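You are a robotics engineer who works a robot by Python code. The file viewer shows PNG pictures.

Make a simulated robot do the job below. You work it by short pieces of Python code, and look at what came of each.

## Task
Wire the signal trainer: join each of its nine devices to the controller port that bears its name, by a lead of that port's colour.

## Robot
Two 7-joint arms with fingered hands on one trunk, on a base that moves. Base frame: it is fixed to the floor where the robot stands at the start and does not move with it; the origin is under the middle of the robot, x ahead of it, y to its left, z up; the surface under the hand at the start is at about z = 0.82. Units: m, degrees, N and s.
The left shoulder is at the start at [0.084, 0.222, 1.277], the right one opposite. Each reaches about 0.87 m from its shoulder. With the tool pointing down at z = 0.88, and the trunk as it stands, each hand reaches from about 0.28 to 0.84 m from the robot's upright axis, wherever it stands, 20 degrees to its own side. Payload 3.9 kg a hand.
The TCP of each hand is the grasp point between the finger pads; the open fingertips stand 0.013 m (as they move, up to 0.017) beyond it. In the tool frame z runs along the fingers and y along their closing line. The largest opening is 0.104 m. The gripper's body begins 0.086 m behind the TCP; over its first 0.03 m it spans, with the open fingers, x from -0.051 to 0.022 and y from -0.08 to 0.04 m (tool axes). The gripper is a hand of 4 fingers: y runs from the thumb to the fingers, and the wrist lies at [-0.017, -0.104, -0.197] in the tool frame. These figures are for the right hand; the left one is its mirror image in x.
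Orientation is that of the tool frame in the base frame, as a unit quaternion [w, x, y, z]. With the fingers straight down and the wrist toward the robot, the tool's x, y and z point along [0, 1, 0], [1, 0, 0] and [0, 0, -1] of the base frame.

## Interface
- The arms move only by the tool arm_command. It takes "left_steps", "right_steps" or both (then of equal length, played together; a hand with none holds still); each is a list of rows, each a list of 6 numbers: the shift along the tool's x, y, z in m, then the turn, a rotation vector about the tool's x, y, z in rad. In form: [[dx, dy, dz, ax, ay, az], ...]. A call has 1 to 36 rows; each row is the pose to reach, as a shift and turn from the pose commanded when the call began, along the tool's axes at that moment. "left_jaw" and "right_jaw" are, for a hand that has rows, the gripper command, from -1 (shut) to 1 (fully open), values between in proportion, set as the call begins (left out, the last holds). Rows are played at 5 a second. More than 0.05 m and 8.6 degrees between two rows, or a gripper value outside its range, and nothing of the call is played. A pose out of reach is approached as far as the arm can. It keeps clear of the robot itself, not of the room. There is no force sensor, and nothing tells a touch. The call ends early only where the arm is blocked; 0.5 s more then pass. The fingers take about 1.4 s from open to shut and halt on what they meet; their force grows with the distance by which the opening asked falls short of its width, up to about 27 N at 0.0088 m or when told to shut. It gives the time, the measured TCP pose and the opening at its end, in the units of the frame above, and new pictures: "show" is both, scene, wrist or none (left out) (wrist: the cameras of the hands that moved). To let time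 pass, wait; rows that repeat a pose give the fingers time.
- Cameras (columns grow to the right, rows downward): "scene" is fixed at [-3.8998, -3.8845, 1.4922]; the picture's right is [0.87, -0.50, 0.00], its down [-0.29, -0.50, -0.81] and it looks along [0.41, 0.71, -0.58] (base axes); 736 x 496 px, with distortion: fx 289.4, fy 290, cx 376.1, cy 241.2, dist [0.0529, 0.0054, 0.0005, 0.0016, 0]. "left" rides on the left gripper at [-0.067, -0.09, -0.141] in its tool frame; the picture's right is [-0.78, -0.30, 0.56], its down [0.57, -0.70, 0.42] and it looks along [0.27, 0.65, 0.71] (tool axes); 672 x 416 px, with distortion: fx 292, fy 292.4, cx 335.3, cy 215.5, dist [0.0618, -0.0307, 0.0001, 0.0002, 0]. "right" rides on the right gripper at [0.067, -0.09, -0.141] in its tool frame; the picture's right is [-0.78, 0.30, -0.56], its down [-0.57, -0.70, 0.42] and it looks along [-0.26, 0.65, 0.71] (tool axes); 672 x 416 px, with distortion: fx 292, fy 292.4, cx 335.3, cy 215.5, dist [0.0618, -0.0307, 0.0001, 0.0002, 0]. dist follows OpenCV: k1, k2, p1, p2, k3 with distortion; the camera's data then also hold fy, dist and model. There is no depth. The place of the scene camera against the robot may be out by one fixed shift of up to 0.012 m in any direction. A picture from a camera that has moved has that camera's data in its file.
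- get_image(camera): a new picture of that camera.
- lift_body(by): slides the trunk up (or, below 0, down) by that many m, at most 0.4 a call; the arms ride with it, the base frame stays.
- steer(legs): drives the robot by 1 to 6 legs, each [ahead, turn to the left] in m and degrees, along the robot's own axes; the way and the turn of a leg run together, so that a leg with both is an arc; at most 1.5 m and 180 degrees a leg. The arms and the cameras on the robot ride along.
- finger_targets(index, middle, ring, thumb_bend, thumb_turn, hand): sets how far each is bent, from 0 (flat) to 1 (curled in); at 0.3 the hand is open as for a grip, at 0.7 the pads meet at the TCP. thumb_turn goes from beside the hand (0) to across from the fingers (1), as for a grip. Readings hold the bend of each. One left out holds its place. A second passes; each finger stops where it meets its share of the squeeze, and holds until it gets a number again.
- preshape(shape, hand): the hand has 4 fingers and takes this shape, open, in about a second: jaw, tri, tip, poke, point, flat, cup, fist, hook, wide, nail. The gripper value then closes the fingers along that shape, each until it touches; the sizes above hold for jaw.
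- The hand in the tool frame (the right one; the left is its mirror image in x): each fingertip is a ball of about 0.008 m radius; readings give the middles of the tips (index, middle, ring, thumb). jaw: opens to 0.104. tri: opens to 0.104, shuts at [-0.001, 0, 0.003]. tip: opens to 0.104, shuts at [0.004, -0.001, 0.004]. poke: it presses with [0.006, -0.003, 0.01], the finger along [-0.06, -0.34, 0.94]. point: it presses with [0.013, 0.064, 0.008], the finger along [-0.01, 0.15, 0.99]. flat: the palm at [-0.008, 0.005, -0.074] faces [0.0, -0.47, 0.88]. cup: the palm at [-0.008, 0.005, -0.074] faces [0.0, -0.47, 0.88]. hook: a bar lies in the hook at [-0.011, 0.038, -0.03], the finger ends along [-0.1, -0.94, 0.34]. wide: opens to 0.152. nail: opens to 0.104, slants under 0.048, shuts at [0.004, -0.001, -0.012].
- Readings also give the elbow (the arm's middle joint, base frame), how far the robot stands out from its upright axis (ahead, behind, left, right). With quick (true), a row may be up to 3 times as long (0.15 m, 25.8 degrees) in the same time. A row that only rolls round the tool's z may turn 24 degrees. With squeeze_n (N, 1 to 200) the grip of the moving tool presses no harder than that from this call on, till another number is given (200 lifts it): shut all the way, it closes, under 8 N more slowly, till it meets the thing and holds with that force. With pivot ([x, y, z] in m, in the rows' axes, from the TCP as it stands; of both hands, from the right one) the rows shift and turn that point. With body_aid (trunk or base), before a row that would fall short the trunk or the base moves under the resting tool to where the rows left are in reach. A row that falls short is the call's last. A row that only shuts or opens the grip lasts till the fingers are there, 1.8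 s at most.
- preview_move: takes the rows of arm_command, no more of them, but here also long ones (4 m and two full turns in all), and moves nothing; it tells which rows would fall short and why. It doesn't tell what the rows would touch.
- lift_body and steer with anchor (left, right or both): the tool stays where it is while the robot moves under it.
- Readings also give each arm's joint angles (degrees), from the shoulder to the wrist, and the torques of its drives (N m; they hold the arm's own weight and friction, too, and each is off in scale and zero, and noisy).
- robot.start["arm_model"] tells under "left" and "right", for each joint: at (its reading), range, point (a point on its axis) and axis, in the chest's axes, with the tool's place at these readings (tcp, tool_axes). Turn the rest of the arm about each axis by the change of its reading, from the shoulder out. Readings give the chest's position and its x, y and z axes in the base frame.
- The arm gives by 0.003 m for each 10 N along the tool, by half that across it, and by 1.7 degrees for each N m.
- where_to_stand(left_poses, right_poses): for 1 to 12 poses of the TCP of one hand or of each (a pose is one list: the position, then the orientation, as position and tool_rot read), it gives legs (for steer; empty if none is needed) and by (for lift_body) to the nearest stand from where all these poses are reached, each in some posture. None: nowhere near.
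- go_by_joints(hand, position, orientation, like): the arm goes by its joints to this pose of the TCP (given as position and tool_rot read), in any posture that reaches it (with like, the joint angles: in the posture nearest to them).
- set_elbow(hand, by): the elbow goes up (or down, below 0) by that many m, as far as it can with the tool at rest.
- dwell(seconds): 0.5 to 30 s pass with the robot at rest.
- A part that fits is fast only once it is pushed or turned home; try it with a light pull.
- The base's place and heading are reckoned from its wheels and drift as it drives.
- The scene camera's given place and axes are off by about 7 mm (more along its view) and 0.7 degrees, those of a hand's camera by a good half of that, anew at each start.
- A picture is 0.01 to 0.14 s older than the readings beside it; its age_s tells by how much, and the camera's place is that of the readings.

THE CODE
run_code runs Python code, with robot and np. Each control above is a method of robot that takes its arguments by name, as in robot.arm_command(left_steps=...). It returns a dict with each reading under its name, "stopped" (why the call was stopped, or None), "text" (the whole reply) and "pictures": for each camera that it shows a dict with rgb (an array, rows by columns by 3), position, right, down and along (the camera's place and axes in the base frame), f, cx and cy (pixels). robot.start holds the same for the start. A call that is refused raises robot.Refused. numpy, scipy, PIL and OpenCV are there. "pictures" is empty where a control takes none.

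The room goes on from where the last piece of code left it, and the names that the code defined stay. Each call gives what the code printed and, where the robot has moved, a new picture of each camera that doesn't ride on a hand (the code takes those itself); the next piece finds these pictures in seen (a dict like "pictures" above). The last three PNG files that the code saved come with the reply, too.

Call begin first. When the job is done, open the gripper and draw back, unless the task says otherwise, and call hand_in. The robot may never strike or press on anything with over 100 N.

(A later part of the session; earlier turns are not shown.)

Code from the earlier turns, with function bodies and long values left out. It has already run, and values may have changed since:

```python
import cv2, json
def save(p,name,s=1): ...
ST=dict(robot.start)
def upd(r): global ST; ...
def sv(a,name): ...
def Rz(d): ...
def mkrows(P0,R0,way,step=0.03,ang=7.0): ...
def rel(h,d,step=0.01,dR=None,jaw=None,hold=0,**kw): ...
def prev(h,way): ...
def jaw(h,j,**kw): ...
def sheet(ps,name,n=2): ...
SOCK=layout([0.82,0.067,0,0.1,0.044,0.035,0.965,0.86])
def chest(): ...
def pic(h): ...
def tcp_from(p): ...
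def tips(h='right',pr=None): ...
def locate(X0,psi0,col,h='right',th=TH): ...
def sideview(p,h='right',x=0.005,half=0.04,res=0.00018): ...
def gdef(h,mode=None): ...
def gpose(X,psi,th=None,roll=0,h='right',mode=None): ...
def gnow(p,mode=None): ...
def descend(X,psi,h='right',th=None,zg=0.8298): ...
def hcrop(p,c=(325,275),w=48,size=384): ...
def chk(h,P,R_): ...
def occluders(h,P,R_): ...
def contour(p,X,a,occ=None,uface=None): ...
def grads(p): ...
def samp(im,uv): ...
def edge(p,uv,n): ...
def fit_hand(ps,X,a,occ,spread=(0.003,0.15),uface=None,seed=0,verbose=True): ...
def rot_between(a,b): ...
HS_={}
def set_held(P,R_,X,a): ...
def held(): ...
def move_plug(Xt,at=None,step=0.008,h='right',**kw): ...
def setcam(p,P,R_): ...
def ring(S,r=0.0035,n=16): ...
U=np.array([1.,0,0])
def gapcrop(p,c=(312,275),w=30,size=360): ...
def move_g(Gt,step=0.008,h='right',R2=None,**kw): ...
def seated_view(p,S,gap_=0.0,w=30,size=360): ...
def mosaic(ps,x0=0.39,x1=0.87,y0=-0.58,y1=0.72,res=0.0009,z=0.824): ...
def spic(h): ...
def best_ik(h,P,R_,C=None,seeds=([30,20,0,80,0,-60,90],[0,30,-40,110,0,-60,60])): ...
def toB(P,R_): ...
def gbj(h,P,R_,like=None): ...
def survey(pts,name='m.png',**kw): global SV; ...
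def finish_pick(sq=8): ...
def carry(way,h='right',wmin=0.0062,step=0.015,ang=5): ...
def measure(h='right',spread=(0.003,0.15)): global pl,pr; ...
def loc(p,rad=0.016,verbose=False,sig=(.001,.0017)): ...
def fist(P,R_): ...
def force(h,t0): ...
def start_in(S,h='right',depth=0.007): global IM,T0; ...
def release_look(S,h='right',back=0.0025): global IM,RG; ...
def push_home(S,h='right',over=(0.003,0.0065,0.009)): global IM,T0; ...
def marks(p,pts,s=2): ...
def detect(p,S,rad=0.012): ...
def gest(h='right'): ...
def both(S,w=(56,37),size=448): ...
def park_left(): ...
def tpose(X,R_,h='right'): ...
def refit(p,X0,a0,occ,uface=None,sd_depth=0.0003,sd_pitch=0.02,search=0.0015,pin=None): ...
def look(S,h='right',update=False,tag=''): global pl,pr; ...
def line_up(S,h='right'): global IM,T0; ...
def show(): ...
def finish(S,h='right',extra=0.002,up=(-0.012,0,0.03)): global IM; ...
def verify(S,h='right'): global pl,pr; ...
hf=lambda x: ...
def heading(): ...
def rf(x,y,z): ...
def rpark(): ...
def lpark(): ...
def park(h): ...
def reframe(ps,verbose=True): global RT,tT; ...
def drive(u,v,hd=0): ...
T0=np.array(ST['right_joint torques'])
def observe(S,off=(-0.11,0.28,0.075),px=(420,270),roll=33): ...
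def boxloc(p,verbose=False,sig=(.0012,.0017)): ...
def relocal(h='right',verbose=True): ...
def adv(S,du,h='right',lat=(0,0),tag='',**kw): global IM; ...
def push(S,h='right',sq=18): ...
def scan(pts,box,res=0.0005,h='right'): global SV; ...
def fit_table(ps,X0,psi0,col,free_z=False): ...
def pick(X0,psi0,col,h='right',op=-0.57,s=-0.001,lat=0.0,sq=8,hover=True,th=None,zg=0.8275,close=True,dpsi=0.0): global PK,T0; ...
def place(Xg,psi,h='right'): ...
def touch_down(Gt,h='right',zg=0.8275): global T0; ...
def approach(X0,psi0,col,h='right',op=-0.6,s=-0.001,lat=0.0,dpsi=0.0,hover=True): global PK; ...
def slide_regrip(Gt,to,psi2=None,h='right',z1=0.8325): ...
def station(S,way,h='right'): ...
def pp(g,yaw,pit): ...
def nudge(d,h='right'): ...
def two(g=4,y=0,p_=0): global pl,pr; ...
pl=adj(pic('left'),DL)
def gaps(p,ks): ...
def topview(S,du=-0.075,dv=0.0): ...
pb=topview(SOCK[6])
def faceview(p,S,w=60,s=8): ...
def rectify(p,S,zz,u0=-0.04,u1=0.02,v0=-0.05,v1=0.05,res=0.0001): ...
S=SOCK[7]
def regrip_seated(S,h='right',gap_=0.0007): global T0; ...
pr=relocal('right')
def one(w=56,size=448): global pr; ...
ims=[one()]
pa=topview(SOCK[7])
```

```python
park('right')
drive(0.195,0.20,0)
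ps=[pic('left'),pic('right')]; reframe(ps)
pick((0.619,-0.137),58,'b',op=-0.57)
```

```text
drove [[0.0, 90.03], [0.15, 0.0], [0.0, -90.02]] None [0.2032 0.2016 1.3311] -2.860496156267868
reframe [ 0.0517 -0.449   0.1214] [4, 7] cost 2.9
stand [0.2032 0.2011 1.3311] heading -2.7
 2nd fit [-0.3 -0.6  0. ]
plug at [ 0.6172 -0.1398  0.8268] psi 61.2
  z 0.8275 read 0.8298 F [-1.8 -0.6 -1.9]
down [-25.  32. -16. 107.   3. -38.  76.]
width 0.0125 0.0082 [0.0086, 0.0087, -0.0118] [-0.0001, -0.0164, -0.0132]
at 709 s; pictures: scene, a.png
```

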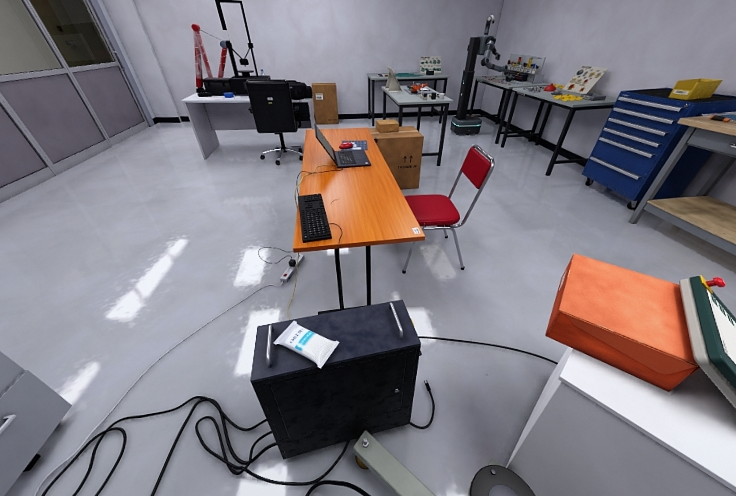

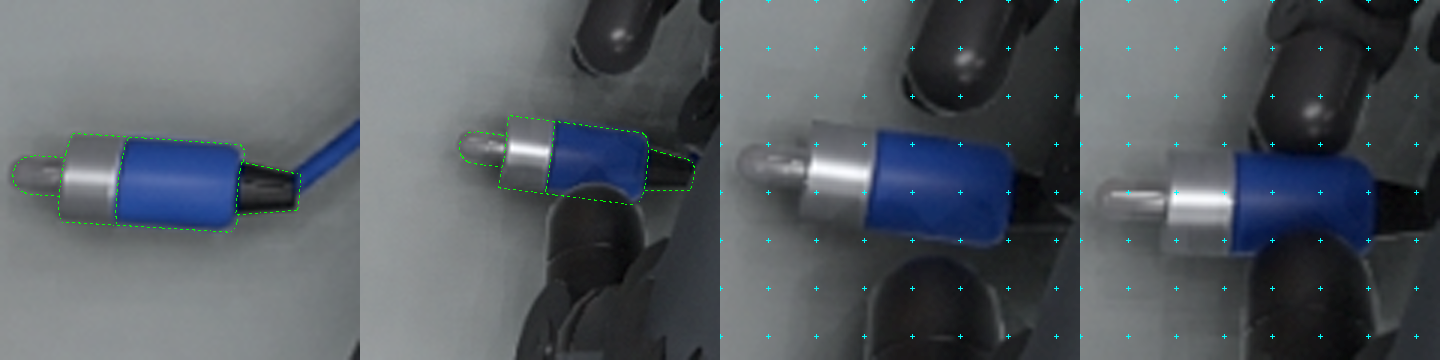

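```python
S=SOCK[14]; v=S[1]
station(S,[([0.62,-0.13,0.87],60,0),([0.63,-0.03,0.885],50,5),([0.68,0.02,0.90],20,15),([0.748,v,0.90],0,20),([0.748,v,0.866],-3,20)])
```

```text
[0.62, -0.13, 0.87] 0.0081 [-26  32 -14 114   3 -46  78]
[0.63, -0.03, 0.885] 0.0081 [-22  17 -24 118 -15 -63  89]
off target (np.float64(0.006046827933931907), np.float64(0.3938403204103557)) [0.6772 0.028  0.8833] [-4.2, 12.0, -32.4, 107.9, -15.0, -88.4, 124.8] time: 713.5
left_position: [0.8123, 0.208, 1.0507]
left_tool_rot: [0.07, 0.833, 0.538, -0.11]
left_width: 0.0002
left_shape: fist
left_bend: [0.99, 1.0, 1.0, 0.85, 0.84]
left_fingertips: [[-0.0082, -0.0056, -0.0548], [0.011, -0.0062, -0.0557], [0.0298, -0.0105, -0.0618], [-0.0213, 0.0164, -0.0179]]

Traceback (most recent call last):
  File "code92", line 4, in station
    if carry(way,h,wmin=0.0052):
       ~~~~~^^^^^^^^^^^^^^^^^^^
  File "code40", line 5, in carry
    goto(h,*gpose(w[0],w[1],w[3] if len(w)>3 else None,w[2],h),step=step,ang=ang); p=pic(h); ims.append(hcrop(p,(335,272),45,288)); print(w[0],ST[h+'_width'],np.round(ST[h+'_joint angles']).astype(int))
    ~~~~^^^^^^^^^^^^^^^^^^^^^^^^^^^^^^^^^^^^^^^^^^^^^^^^^^^^^^^^^^^^^^^^^^^^^^^^^
  File "code7", line 28, in goto
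    def goto(h,P,R=None,**kw): return path(h,[(P,pose(h)[1] if R is None else R)],**kw)
                                      ~~~~^^^^^^^^^^^^^^^^^^^^^^^^^^^^^^^^^^^^^^^^^^^^^
  File "code7", line 26, in path
    if e[0]>tol or e[1]>3: print('off target',e,pose(h)[0],ST[h+'_joint angles'],r['text'][:300]); raise Fail('off')
                                                                                                   ^^^^^^^^^^^^^^^^^
Fail: off
at 713 s; pictures: scene
```

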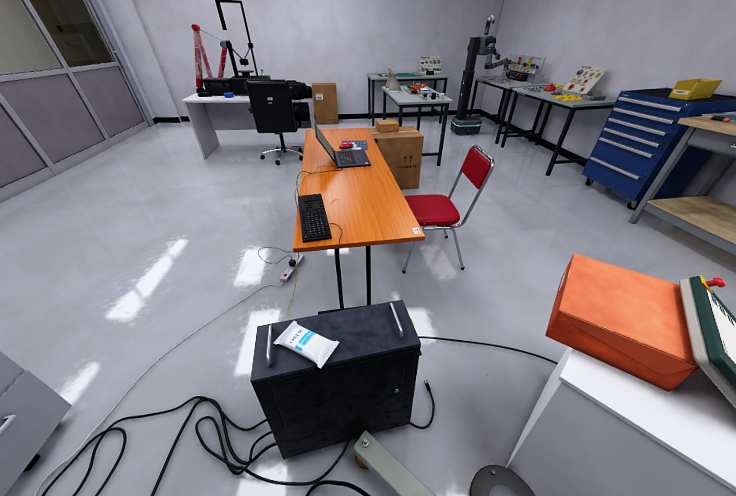

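```python
print(ST['text'][300:] if 'text' in ST else ST.keys())
print(prev('right',[gpose([0.748,v,0.90],0,None,20),gpose([0.748,v,0.866],-3,None,20),gpose([0.81,v,0.866],-3,None,20)]))
save(pic('right'),'a.png',2); save(pic('left'),'b.png',2)
```

```text
gles: [41.6, 39.3, -21.6, 119.5, 35.7, -105.0, 45.9]
left_joint torques: [13.45, 5.07, 7.44, 2.96, -1.08, 0.8, -0.02]
left_elbow: [0.2874, 0.3706, 1.1313]
right_position: [0.4848, -0.2952, 1.2105]
right_tool_rot: [0.0, 0.707, 0.707, -0.001]
right_width: 0.1035
right_shape: jaw
right_bend: [0.3, 0.3, 0.3, 0.3, 0.98]
right_fingertips: [[0.012, 0.0591, 0.0029], [-0.0112, 0.0602, 0.0044], [-0.0357, 0.059, -0.0004], [-0.0002, -0.06, 0.0019]]
right_joint angles: [25.9, 48.4, 8.7, 135.6, 52.4, -115.0, 36.1]
right_joint torques: [11.85, 7.33, 4.25, 1.7, -0.82, 0.65, 0.0]
right_elbow: [0.2106, -0.4313, 1.1197]
trunk travel left (down, up): [-0.725, 0.215]
robot x, y, heading: [0.0021, -0.0001, -0.1]
stands out: [0.66, 0.235, 0.447, 0.51]
chest position: [0.0003, 0.0007, 1.2723]
chest axes: [[1.0, 0.0, -0.0002], [0.0, 1.0, 0.0], [0.0002, 0.0, 1.0]]
every row is in reach
right fingertips at the last pose, as now bent (base frame): [[0.755, -0.287, 0.862], [0.729, -0.268, 0.896], [0.714, -0.253, 0.897], [0.764, -0.264, 0.872]]
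at 713 s; pictures: scene, a.png, b.png
```

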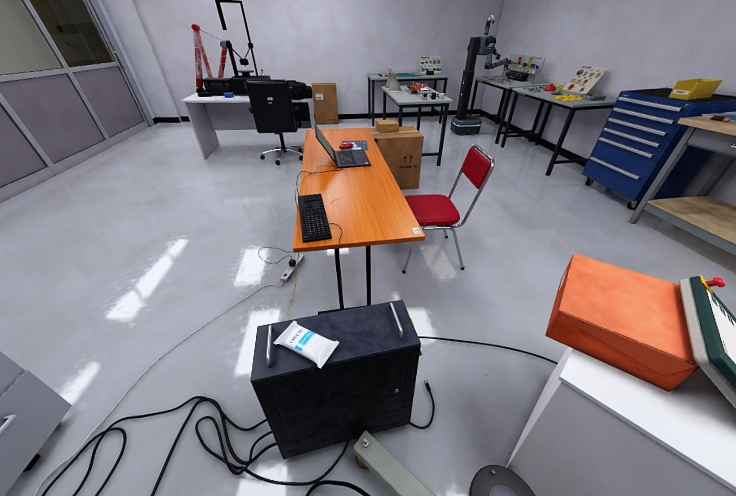

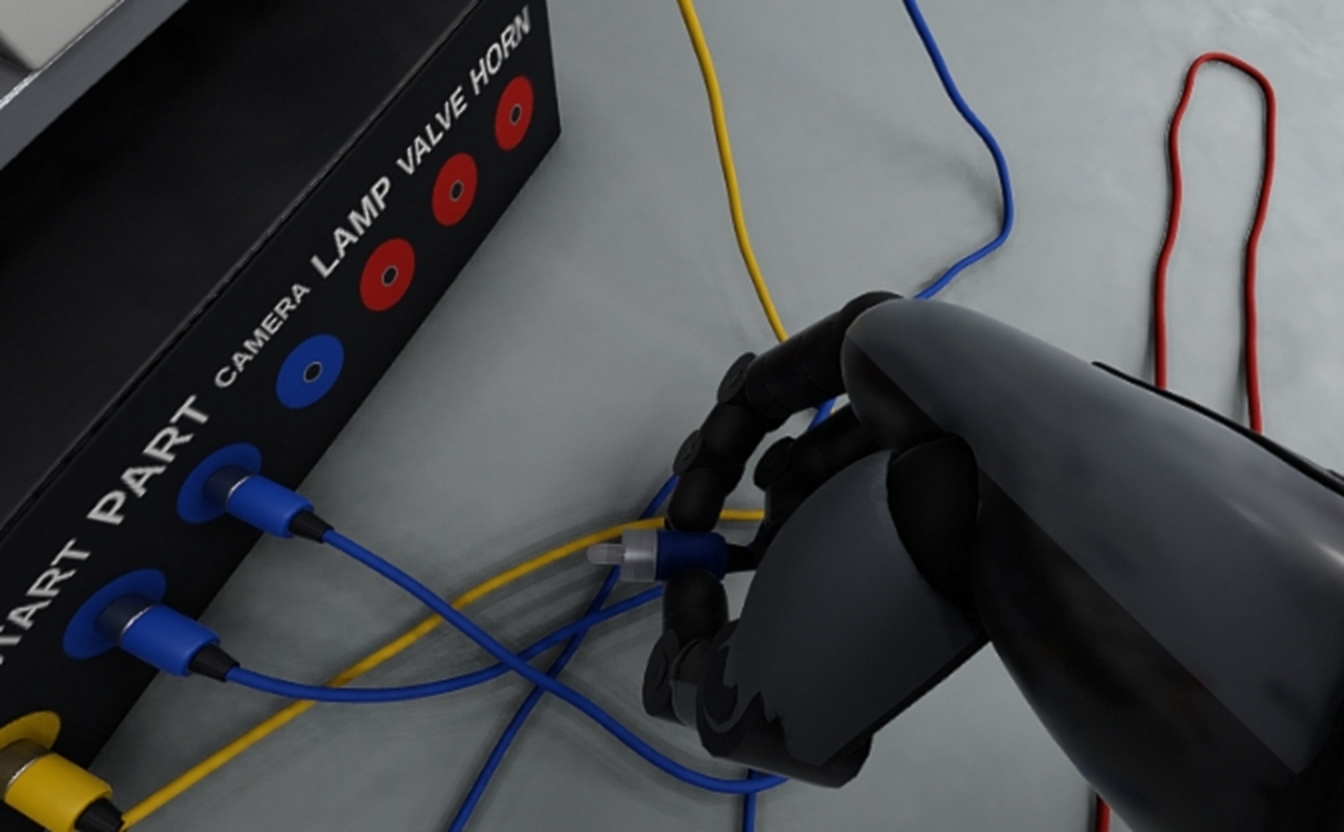

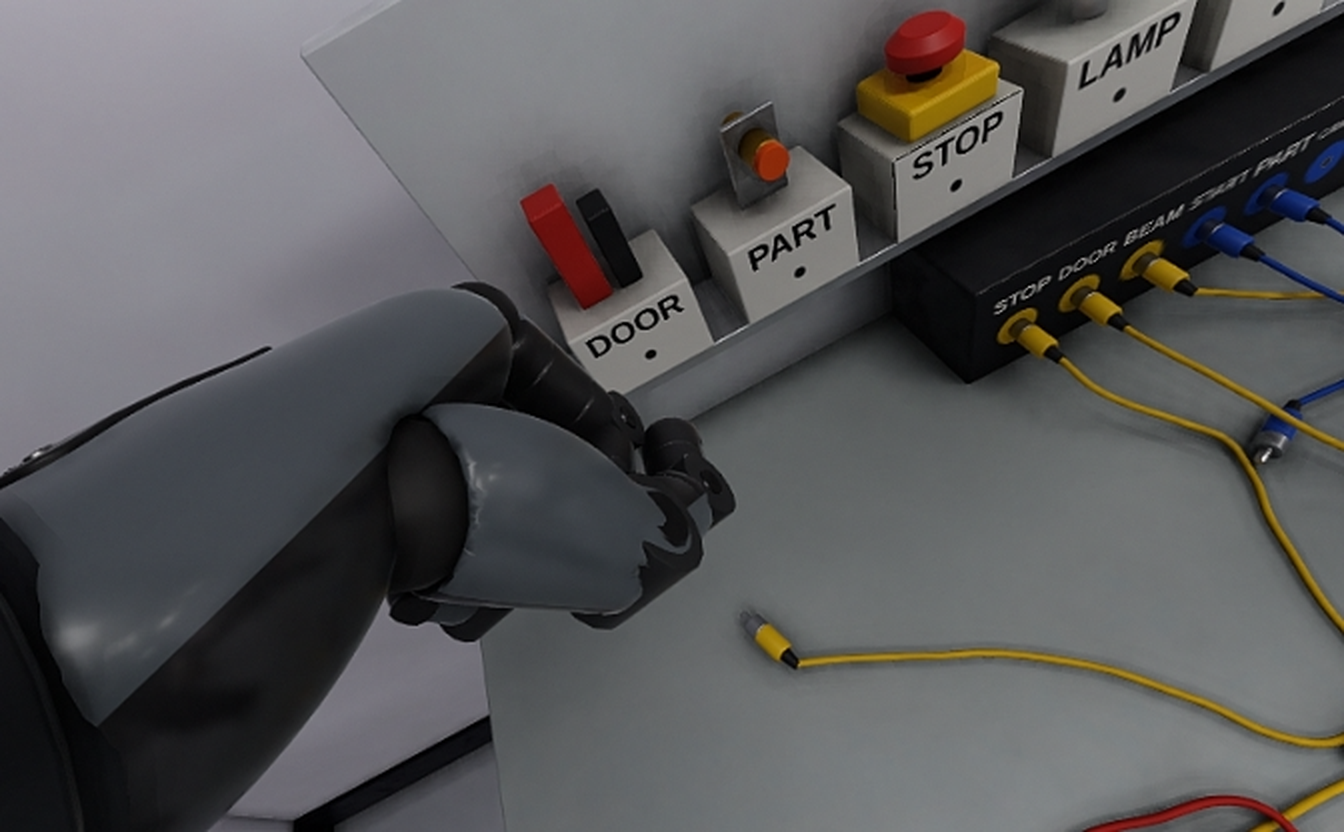

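```python
station(S,[([0.748,v,0.90],0,20),([0.748,v,0.866],-3,20)])
```

```text
[0.748, np.float64(0.023000000000000007), 0.9] 0.0081 [ 13  11 -32  92  -6 -94 146]
[0.748, np.float64(0.023000000000000007), 0.866] 0.0081 [ 12  10 -33  87  -6 -90 152]
obs [0.7744 0.1578 0.9155] zmin 0.897 umax 0.820 gap 0.083
left [ 22.  19. -22.  68. 119. -55. -95.]
right loc [14, 15, 16, 17] [ 1.  -0.6  1.  -0.1  0.9  3.6] res 0.08
left loc [15, 16] [-0.3 -1.1  0.2  0.7 -0.1  0. ] res 0.09
 plug [0.7489 0.0242 0.8622] yaw 1.5 pitch 2.0 tip [0.7734 0.0248 0.863 ] [(173, 200), (87, 102)] rms 0.50 sd [0.0517 0.0476 0.0867 0.1754 0.3682]
  in grip (along,side,down) mm [ 0.8575 -2.2383  2.9497] angles [-5.2253 -0.2265]
at 720 s; pictures: scene, a.png
```

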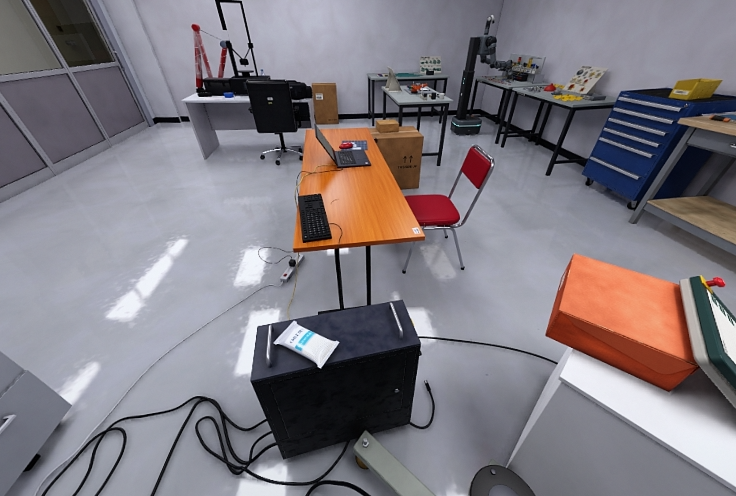

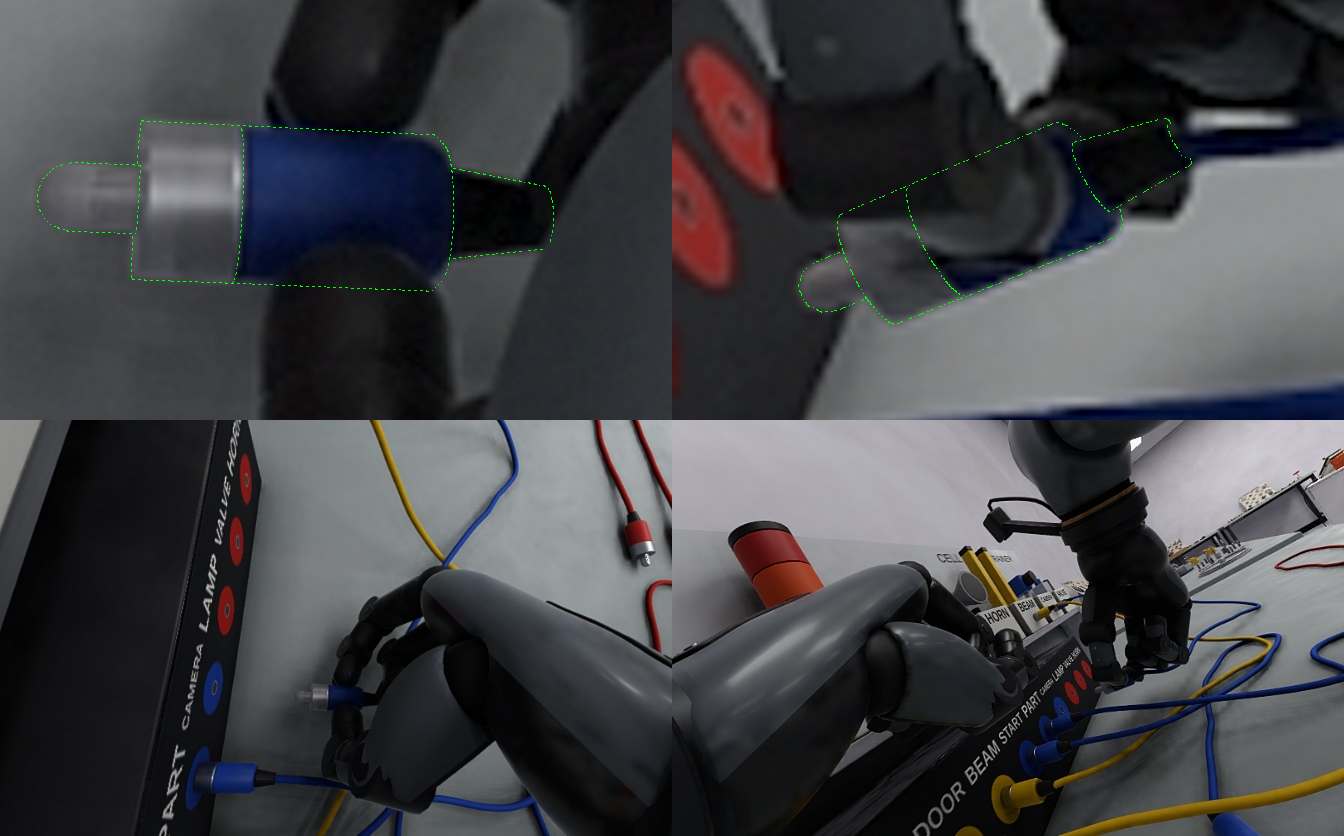

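```python
line_up(S)
if push(S): finish(S)
```

```text
pre lm [] slip [ 0.  0. -0.] yaw 0.3 pitch 0.1 tipc-sock [-8.8  0.4  1.1] gap 14.8 w 0.0081 q 0.92
pre lm [] slip [-0.  0.  0.] yaw 0.1 pitch 0.1 tipc-sock [-7.9  0.1 -0. ] gap 13.9 w 0.0081 q 0.91
 cmd 3.0 F [ 2.7 -0.4  0.6] lm [] slip [-0.8 -0.1  0.1] yaw 3.1 pitch 0.1 tipc-sock [-1.   1.2  0.2] gap 7.0 w 0.0077 q 0.86
 cmd 6.0 F [4.7 0.4 1.1] lm [] slip [-0.7 -0.2  0.1] yaw 4.3 pitch 0.1 tipc-sock [0.7 1.5 0.8] gap 5.3 w 0.0066 q 0.86
 cmd 8.5 F [6.8 1.6 1.8] lm [] slip [-0.9 -0.1  0.1] yaw 5.5 pitch 0.2 tipc-sock [1.7 1.6 0.1] gap 4.3 w 0.0049 q 0.87
 cmd 11.0 F [8.7 1.6 1.5] lm [] slip [-0.5 -0.1  0.1] yaw 6.3 pitch 0.1 tipc-sock [ 2.6  1.6 -0.1] gap 3.4 w 0.0048 q 0.86
 cmd 13.5 F [12.8  2.1  1.7] lm [] slip [-1.4 -0.1  0.2] yaw 5.8 pitch 0.0 tipc-sock [3.1 1.4 0.4] gap 2.9 w 0.0048 q 0.81
 cmd 16.0 F [15.9  2.1  1.4] lm [] slip [-1.2 -0.1  0.2] yaw 6.0 pitch -0.0 tipc-sock [3.8 1.7 0.4] gap 2.2 w 0.0048 q 0.75
 cmd 18.5 F [16.2  3.5  1.8] lm [] slip [-0.9 -0.1  0.2] yaw 5.2 pitch -0.1 tipc-sock [4.4 1.5 0.5] gap 1.6 w 0.0048 q 0.73
 cmd 21.0 F [19.4  3.   0.7] lm [] slip [-1.  -0.2  0.2] yaw 5.1 pitch -0.1 tipc-sock [4.9 1.4 0.8] gap 1.1 w 0.0048 q 0.70
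at 730 s; pictures: scene, a.png
```

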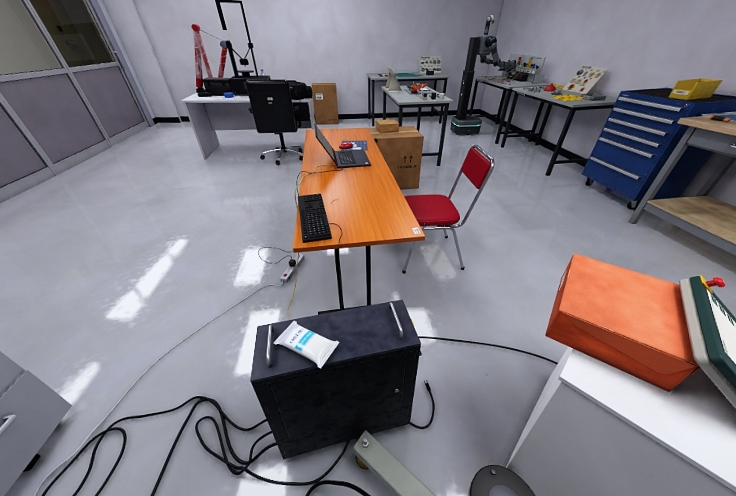

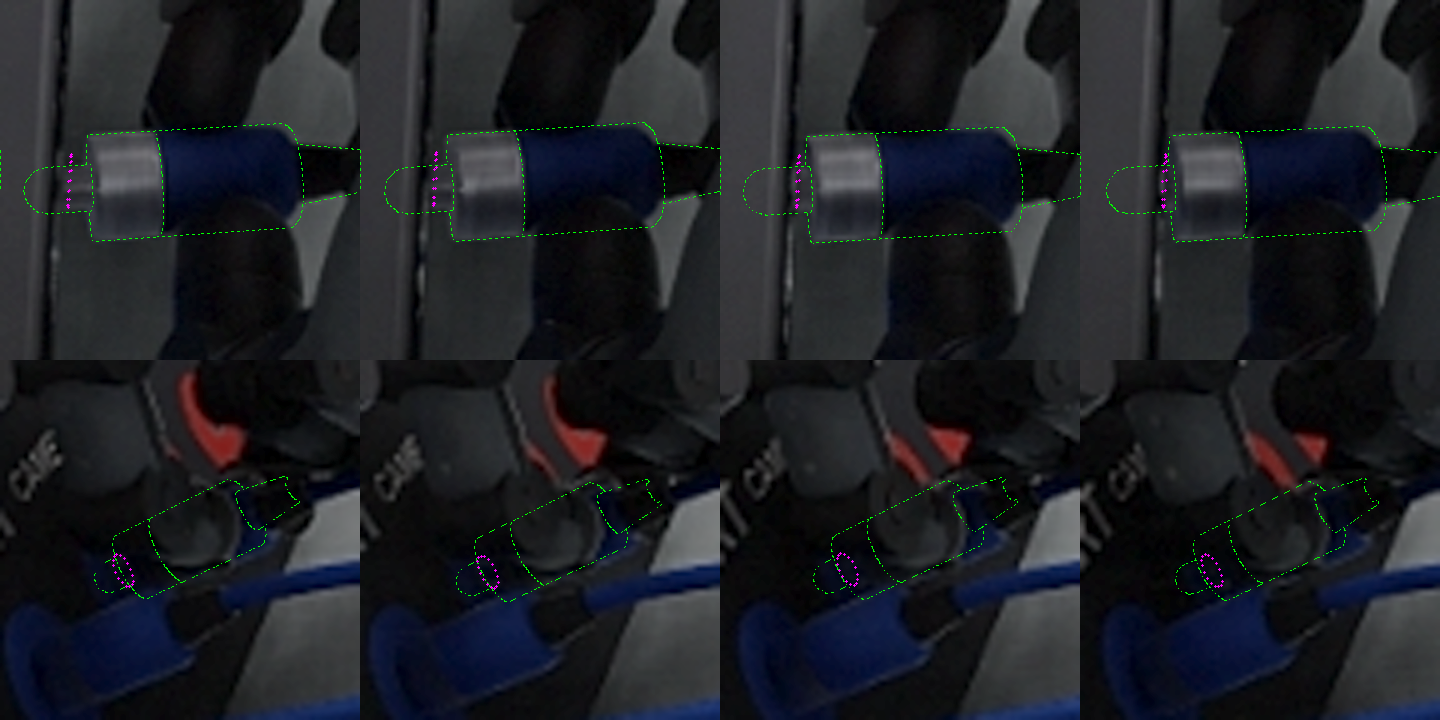

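```python
def turn(deg,pivot,h='right',d=(0,0,0)):
    dR=Rz(np.radians(deg)) if abs(Rz(90)[0,0])>0.1 else Rz(deg)
    P2=pivot+dR@(HS_['P']-pivot)+np.array(d)/1000; R2=dR@HS_['R']
    r=upd(robot.arm_command(**{h+'_steps':mkrows(HS_['P'],HS_['R'],[(P2,R2)],0.002,2.0)})); HS_.update(P=P2,R=R2)
    print('F',force(h,T0).round(1),'w',ST[h+'_width'],r['stopped'])
def both(S,ref=None,g=0.0):
    global pr,pl
    pr=loc(pic('right')); pl=loc(pic('left'))
    if ref is not None and not pl['n']:
        X,a,q=refit(pl,SOCK[ref]-U*0.0185,U,None,SOCK[ref][0],search=0.002)
        if q>0.6: pl=dict(pl); pl['position']=pl['position']-(X+a*0.0185-SOCK[ref])
        print('ref',((X+a*0.0185-SOCK[ref])*1000).round(1),round(q,2))
    X,a,q=refit(pr,*held(),occluders('right',*tcp_from(pr)),S[0],search=0.003)
    print('n',pr['n'],pl['n'],'yaw %.1f'%np.degrees(np.arctan2(a[1],a[0])),'gap(reading) %.1f'%((S[0]-(X+a*0.0185)[0])*1000),'lat',((X+a*0.0245-S)[1:]*1000).round(1),'q %.2f'%q)
    return [seated_view(pr,S,g,w=42,size=504),seated_view(pl,S,g,w=31,size=504)]
print(Rz(90).round(2))
I0=both(S,13)
nudge([-5,0.5,0]); turn(-4,S); I1=both(S,13)
sheet([I0[0],I1[0],I0[1],I1[1]],'a.png',2)
```

```text
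[[ 0. -1.  0.]
 [ 1.  0.  0.]
 [ 0.  0.  1.]]
ref [-1.5 -0.4 -1.3] 0.86
n 0 0 yaw 5.1 gap(reading) 3.0 lat [0.9 1.2] q 0.73
F [9.5 4.2 1.9] w 0.0047
F [8.3 2.7 1.8] w 0.0047 None
ref [-1.2 -0.4 -0.7] 0.85
n 0 0 yaw -0.3 gap(reading) 3.8 lat [0.9 0.4] q 0.71
at 732 s; pictures: scene, a.png
```

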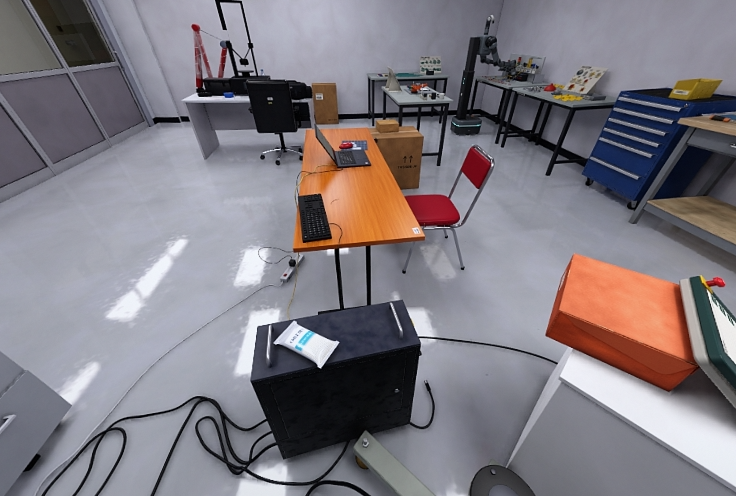

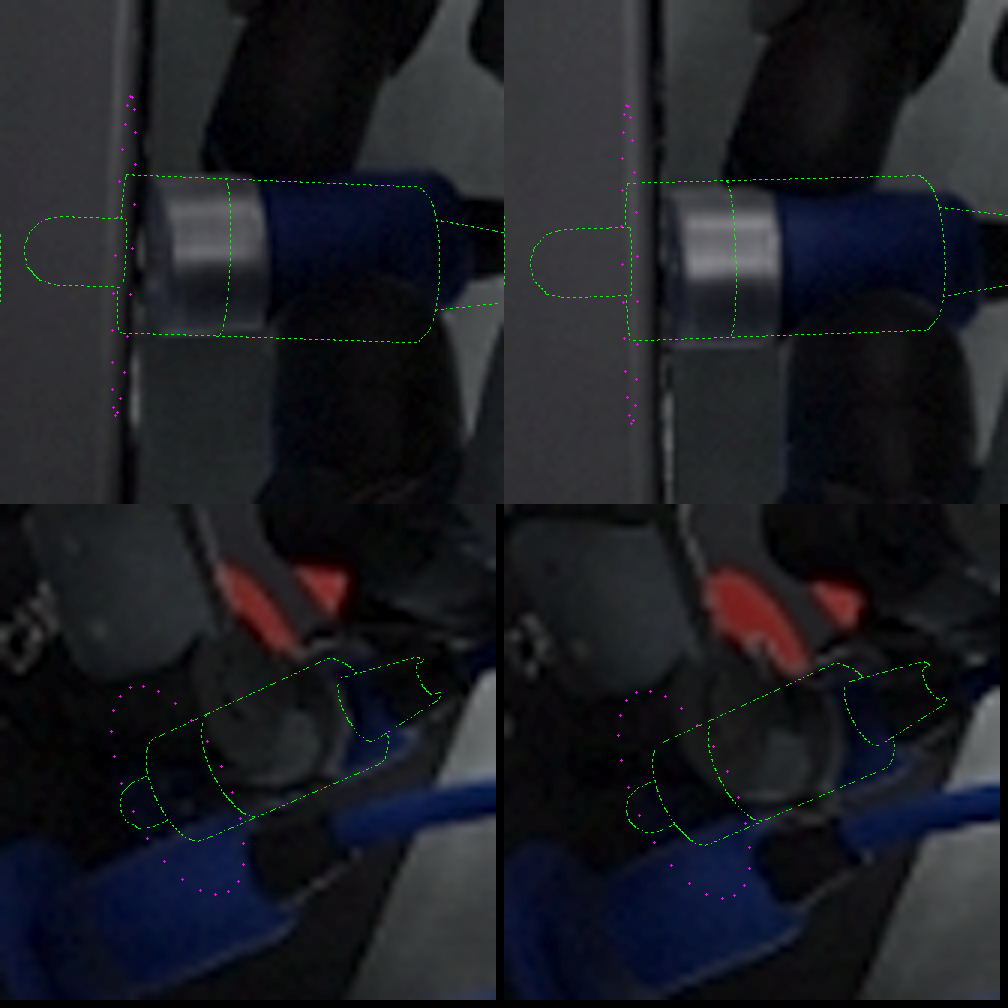

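```python
Is=[]
for k in range(3):
    nudge([2.2,0.2,0]); Is.append(both(S,13))
sheet([i[0] for i in Is]+[i[1] for i in Is],'a.png',3)
```

```text
F [10.   2.9  0.2] w 0.0047
ref [-1.1 -0.4 -0.8] 0.86
n 0 0 yaw 4.5 gap(reading) -0.6 lat [ 4.8 -0.2] q 0.61
F [12.4  4.2  0.7] w 0.0047
ref [-1.2 -0.5 -0.6] 0.9
n 0 0 yaw 4.1 gap(reading) -2.1 lat [3.9 0. ] q 0.61
F [15.4  2.8  0.1] w 0.0049
ref [ 0.1  0.4 -0.9] 0.96
n 0 0 yaw 4.1 gap(reading) -2.2 lat [3.6 0.5] q 0.64
at 734 s; pictures: scene, a.png
```

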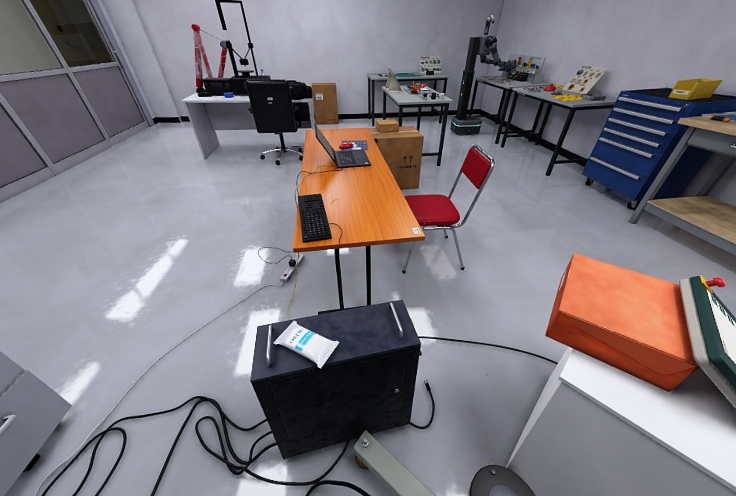

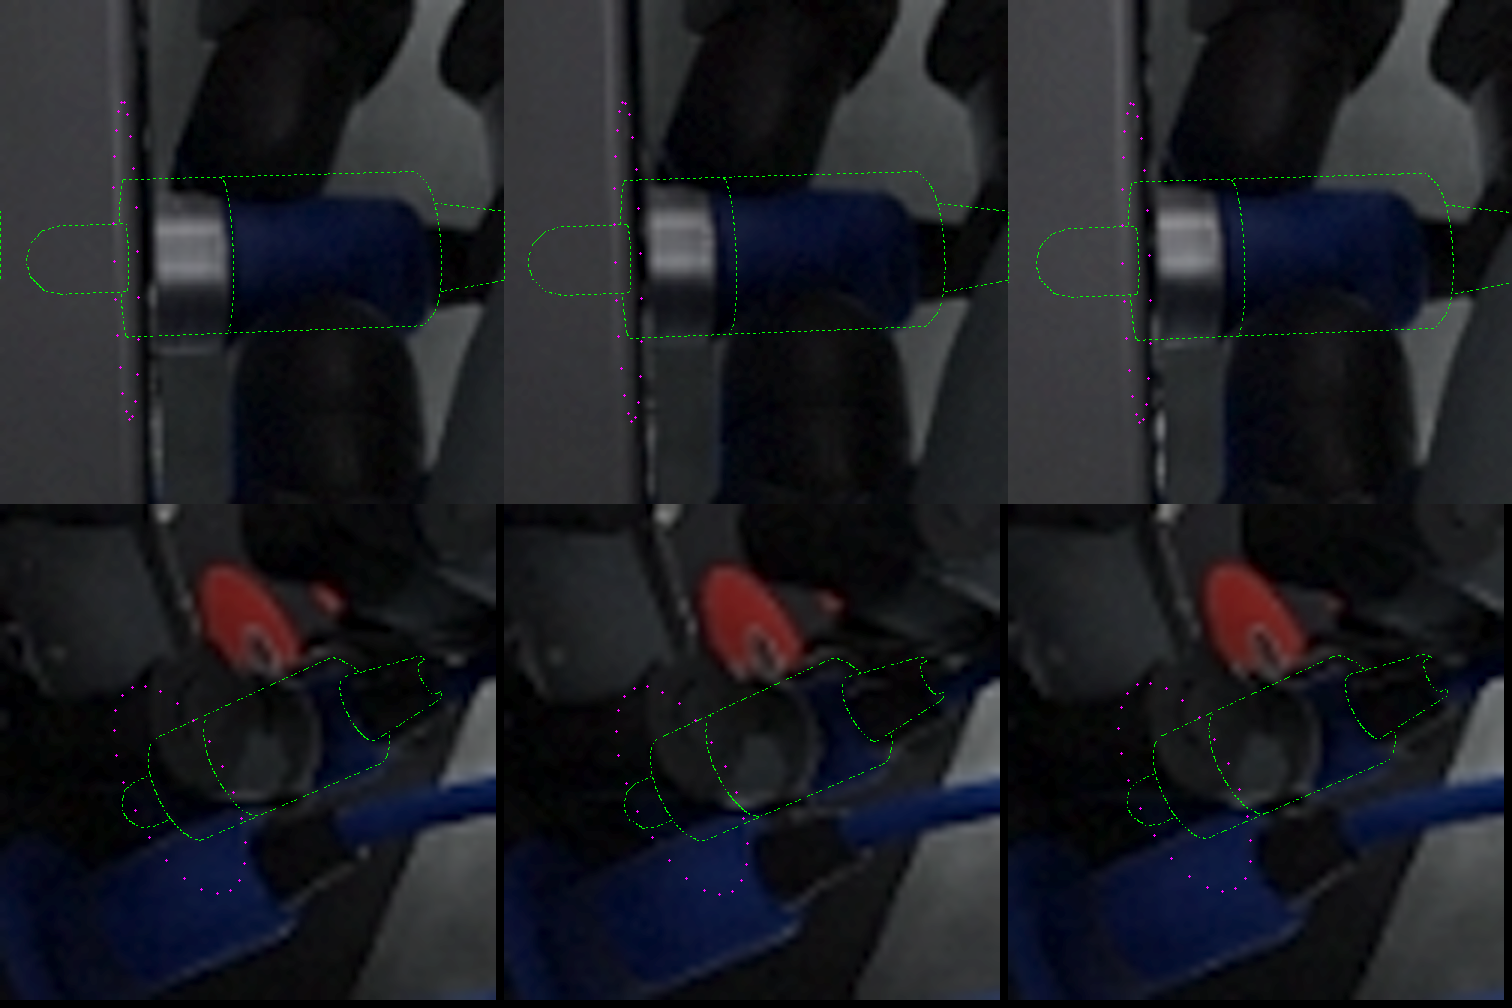

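```python
finish(S,extra=0.0)
```

```text
final F [16.8  2.8 -1.9]
unloaded F [4.5 2.8 0.5]
right loc [5, 15] [ 0.5 -1.   0.7 -0.3 -0.2  0.5] res 0.03
left loc [16] [ 0.4  0.2 -0.1 -0.2  0.4 -0. ] res 0.01
VERIFY gap 1.0 mm, lateral [ 0.3 -0.1] q 0.91
at 738 s; pictures: scene, b.png
```

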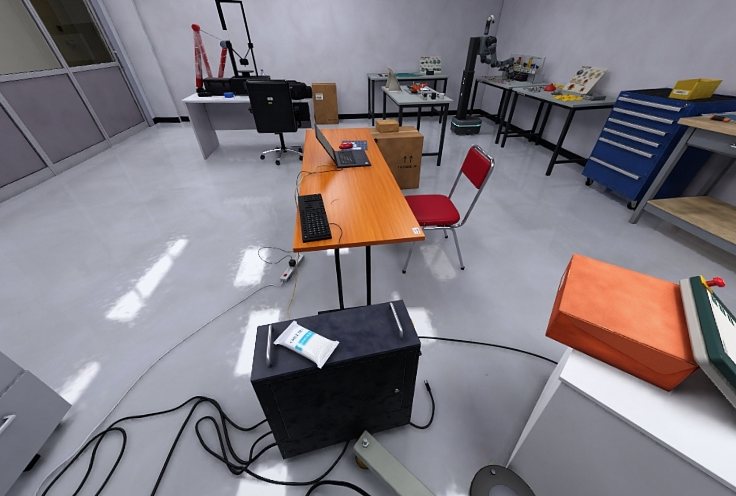

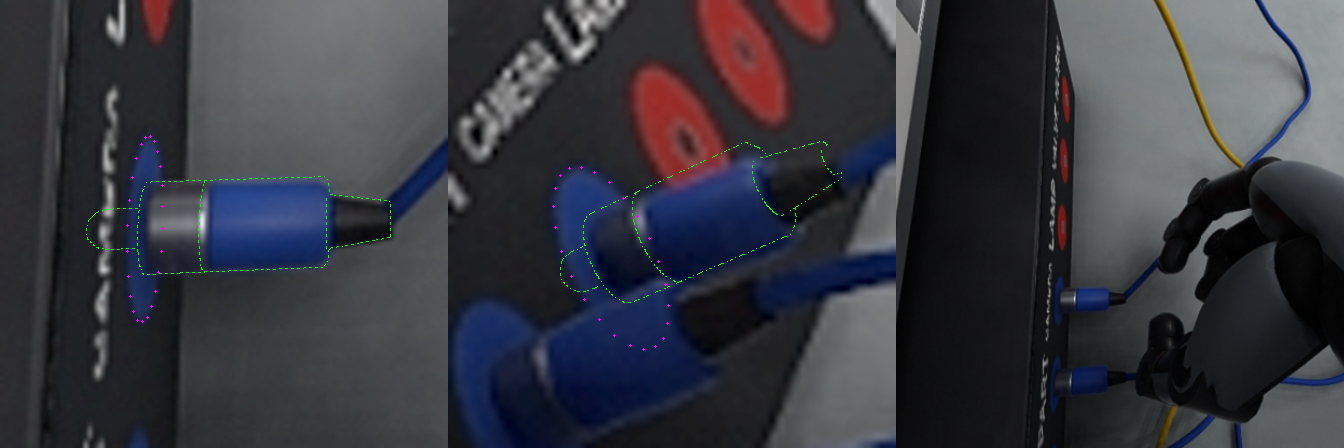

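```python
ims=gaps(pr,[13,14])
rel('right',[-0.01,0.03,0.0],step=0.02); p=loc(pic('right'),verbose=True); ims2=gaps(p,[12,13,14])
sv(rectify(p,SOCK[13],0.86,-0.05,0.02,-0.07,0.07,0.000125),'a.png')
```

```text
13 gap 0.3 [-0.2 -0.1] q 0.94
14 gap 1.0 [ 0.3 -0.1] q 0.91
right loc [15, 16, 17] [ 1.  -1.2  0.3  0.2  0.7  1. ] res 0.08
12 gap 0.7 [-0.1 -0.1] q 0.92
13 gap 0.4 [-0.1 -0.1] q 0.94
14 gap 1.1 [ 0.5 -0.2] q 0.93
at 739 s; pictures: scene, a.png
```

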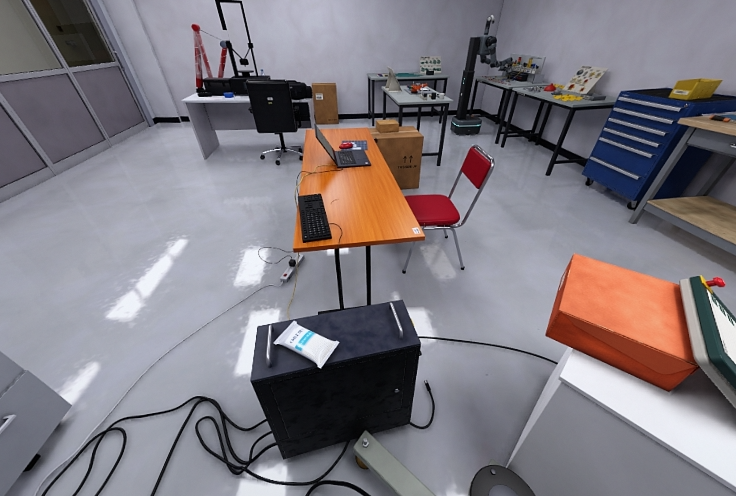

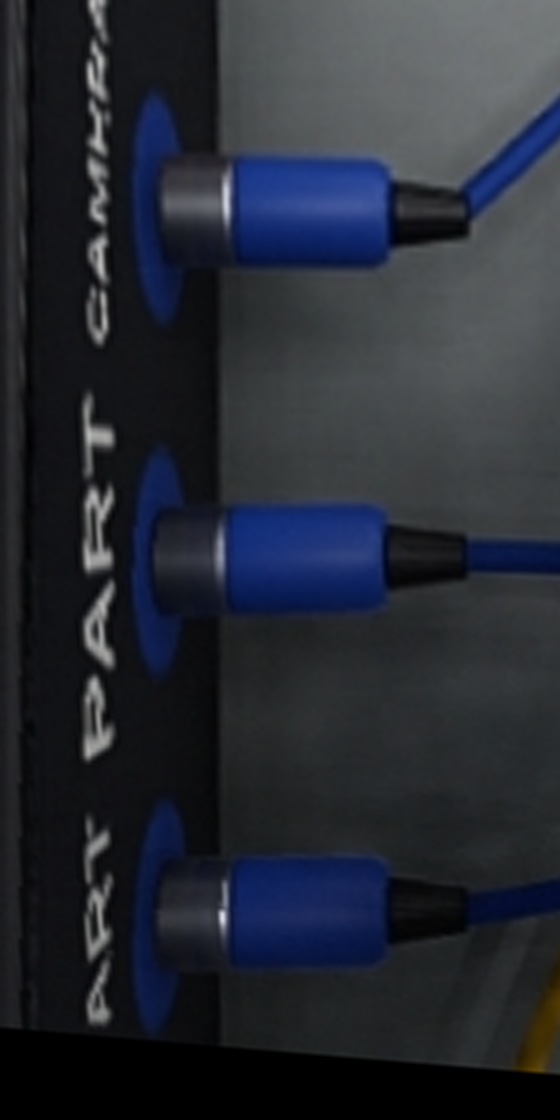

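```python
def pulltest(S):
    regrip_seated(S)
    jaw('right',-1,squeeze_n=12); print('w',ST['right_width'],force('right',T0).round(1))
    def g_():
        p=loc(pic('right')); return seated_view(p,S,w=56,size=448)
    ims=[g_()]; tot=0
    for k in range(3):
        nudge([-1.5,0,0]); tot+=1.5; ims.append(g_())
        if force('right',T0)[0]<-4: break
    nudge([tot+3,0,0]); nudge([3,0,0]); ims.append(g_()); nudge([-3.5,0,0])
    jaw('right',-0.55); rel('right',[-0.012,0,0.03],step=0.008); rel('right',[-0.035,0,0.0],step=0.012)
    sheet(ims,'a.png',3); return verify(S)
pulltest(S)
```

```text
seen [-19.479    0.309   -0.1957] 0.9261363636363636
right loc [5] [ 0.4  0.1  0.4 -0.1  0.1  0. ] res 0.00
 reloc shift mm [-0.3435  0.3857  0.2936]
right loc [5] [ 1.3 -0.2  0.4 -0.   0.2  0.1] res 0.00
 reloc shift mm [-1.4337  0.3606 -0.4098]
w 0.0067 [-0.5  1.7  0.3]
F [-2.2  1.7 -1.1] w 0.0063
F [-6.9  1.3  0.8] w 0.0054
F [5.  2.1 1. ] w 0.0054
F [9.1 1.8 0.1] w 0.0054
F [0.8 3.5 2.2] w 0.0053
right loc [5, 15, 16, 17] [ 0.9 -1.   0.9 -0.8  0.   0.5] res 0.04
left loc [16] [ 0.4  0.1 -0.1 -0.2  0.5 -0. ] res 0.01
VERIFY gap 0.7 mm, lateral [ 0.6 -0.1] q 0.90
at 752 s; pictures: scene, a.png, b.png
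```

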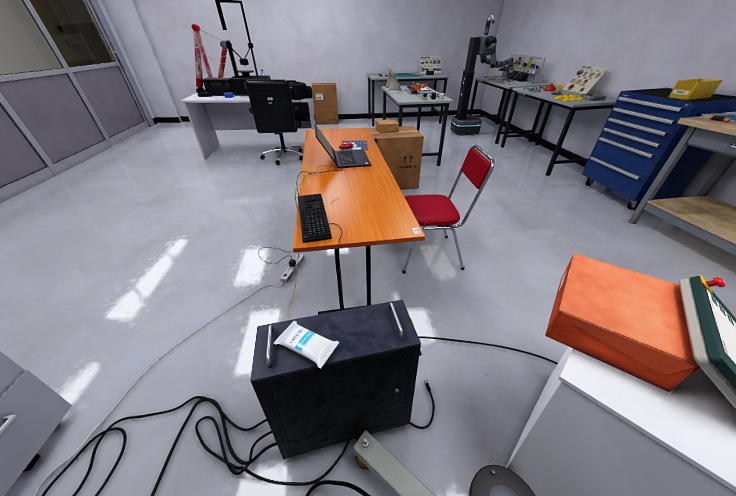

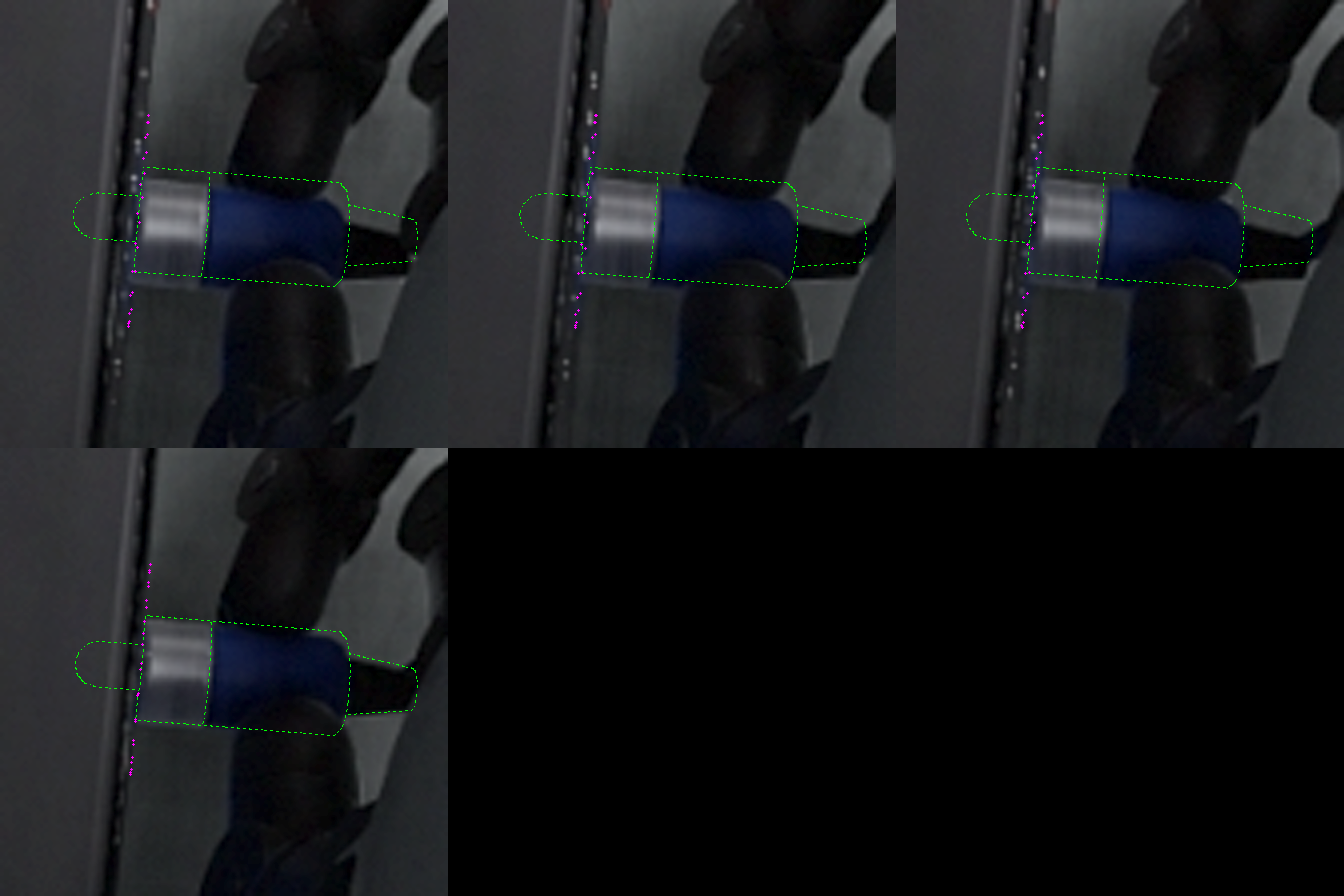

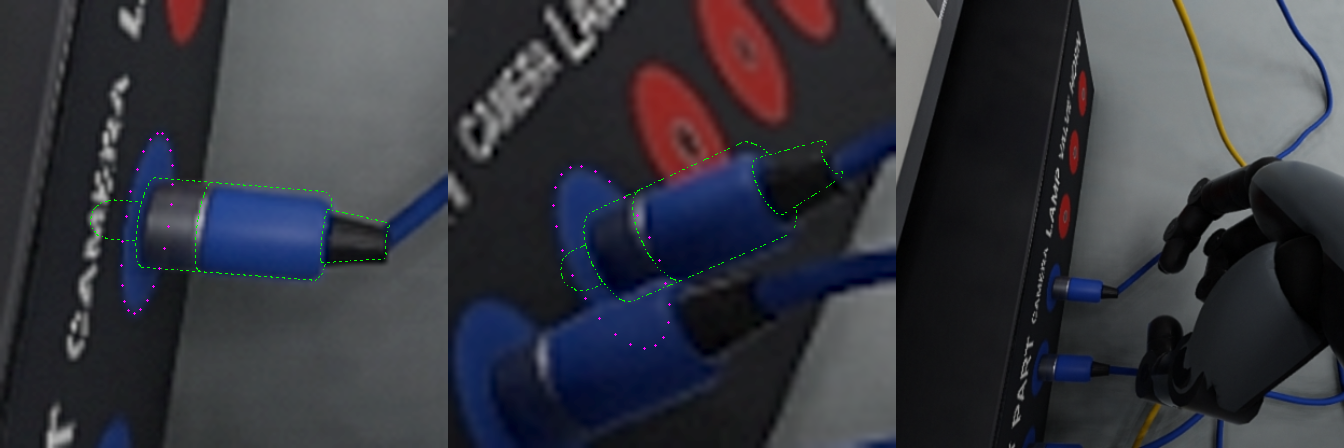

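```python
rel('right',[-0.04,0,0.03],step=0.03); park('left'); park('right')
drive(0.195,0.47,0)
ps=[pic('left'),pic('right')]; reframe(ps)
save(ps[0],'a.png',2); save(ps[1],'b.png',2)
scan([([0.66,0.10,0.99],95),([0.66,0.25,0.99],100),([0.62,0.30,0.97],130)],(0.40,0.85,-0.1,0.70))
```

```text
drove [[0.0, 94.33], [0.27, 0.0], [0.0, -91.59]] stopped in leg 3: the robot was blocked (the scanner: something stands in the base's way); the commanded pose is now the measured one [0.19   0.471  1.3319] 79.35807167100862
Traceback (most recent call last):
  File "code126", line 2, in <module>
    drive(0.195,0.47,0)
    ~~~~~^^^^^^^^^^^^^^
  File "code61", line 37, in drive
    if r['stopped']: raise Fail(r['stopped'])
                     ^^^^^^^^^^^^^^^^^^^^^^^^
Fail: stopped in leg 3: the robot was blocked (the scanner: something stands in the base's way); the commanded pose is now the measured one
at 772 s; pictures: scene
```

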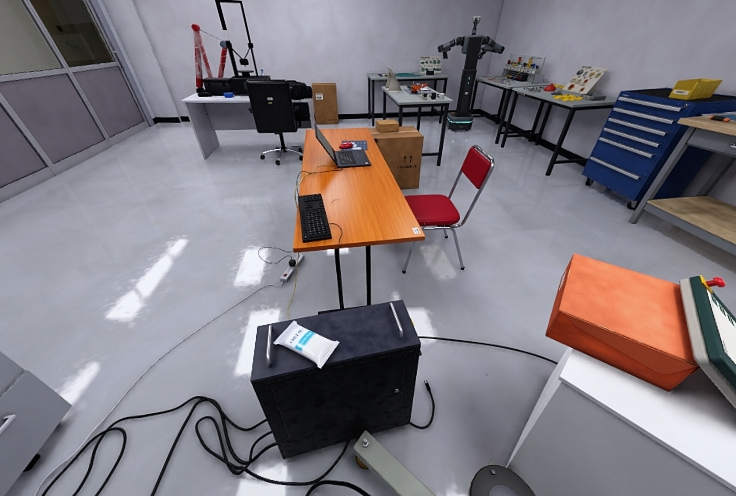

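```python
print(ST['stands out'],chest())
sc=robot.get_image(camera='scene')['pictures']['scene']['rgb']
sv(cv2.resize(sc[10:160,400:600],None,fx=6,fy=6,interpolation=cv2.INTER_CUBIC),'a.png')
save(pic('right'),'b.png',2); save(pic('left'),'c.png',2)
```

```text
[0.536, 0.244, 0.574, 0.565] (array([0.19  , 0.471 , 1.3319]), array([[ 0.1847, -0.9828, -0.    ],
       [ 0.9828,  0.1847,  0.0001],
       [-0.0001,  0.    ,  1.    ]]))
at 772 s; pictures: a.png, b.png, c.png
```

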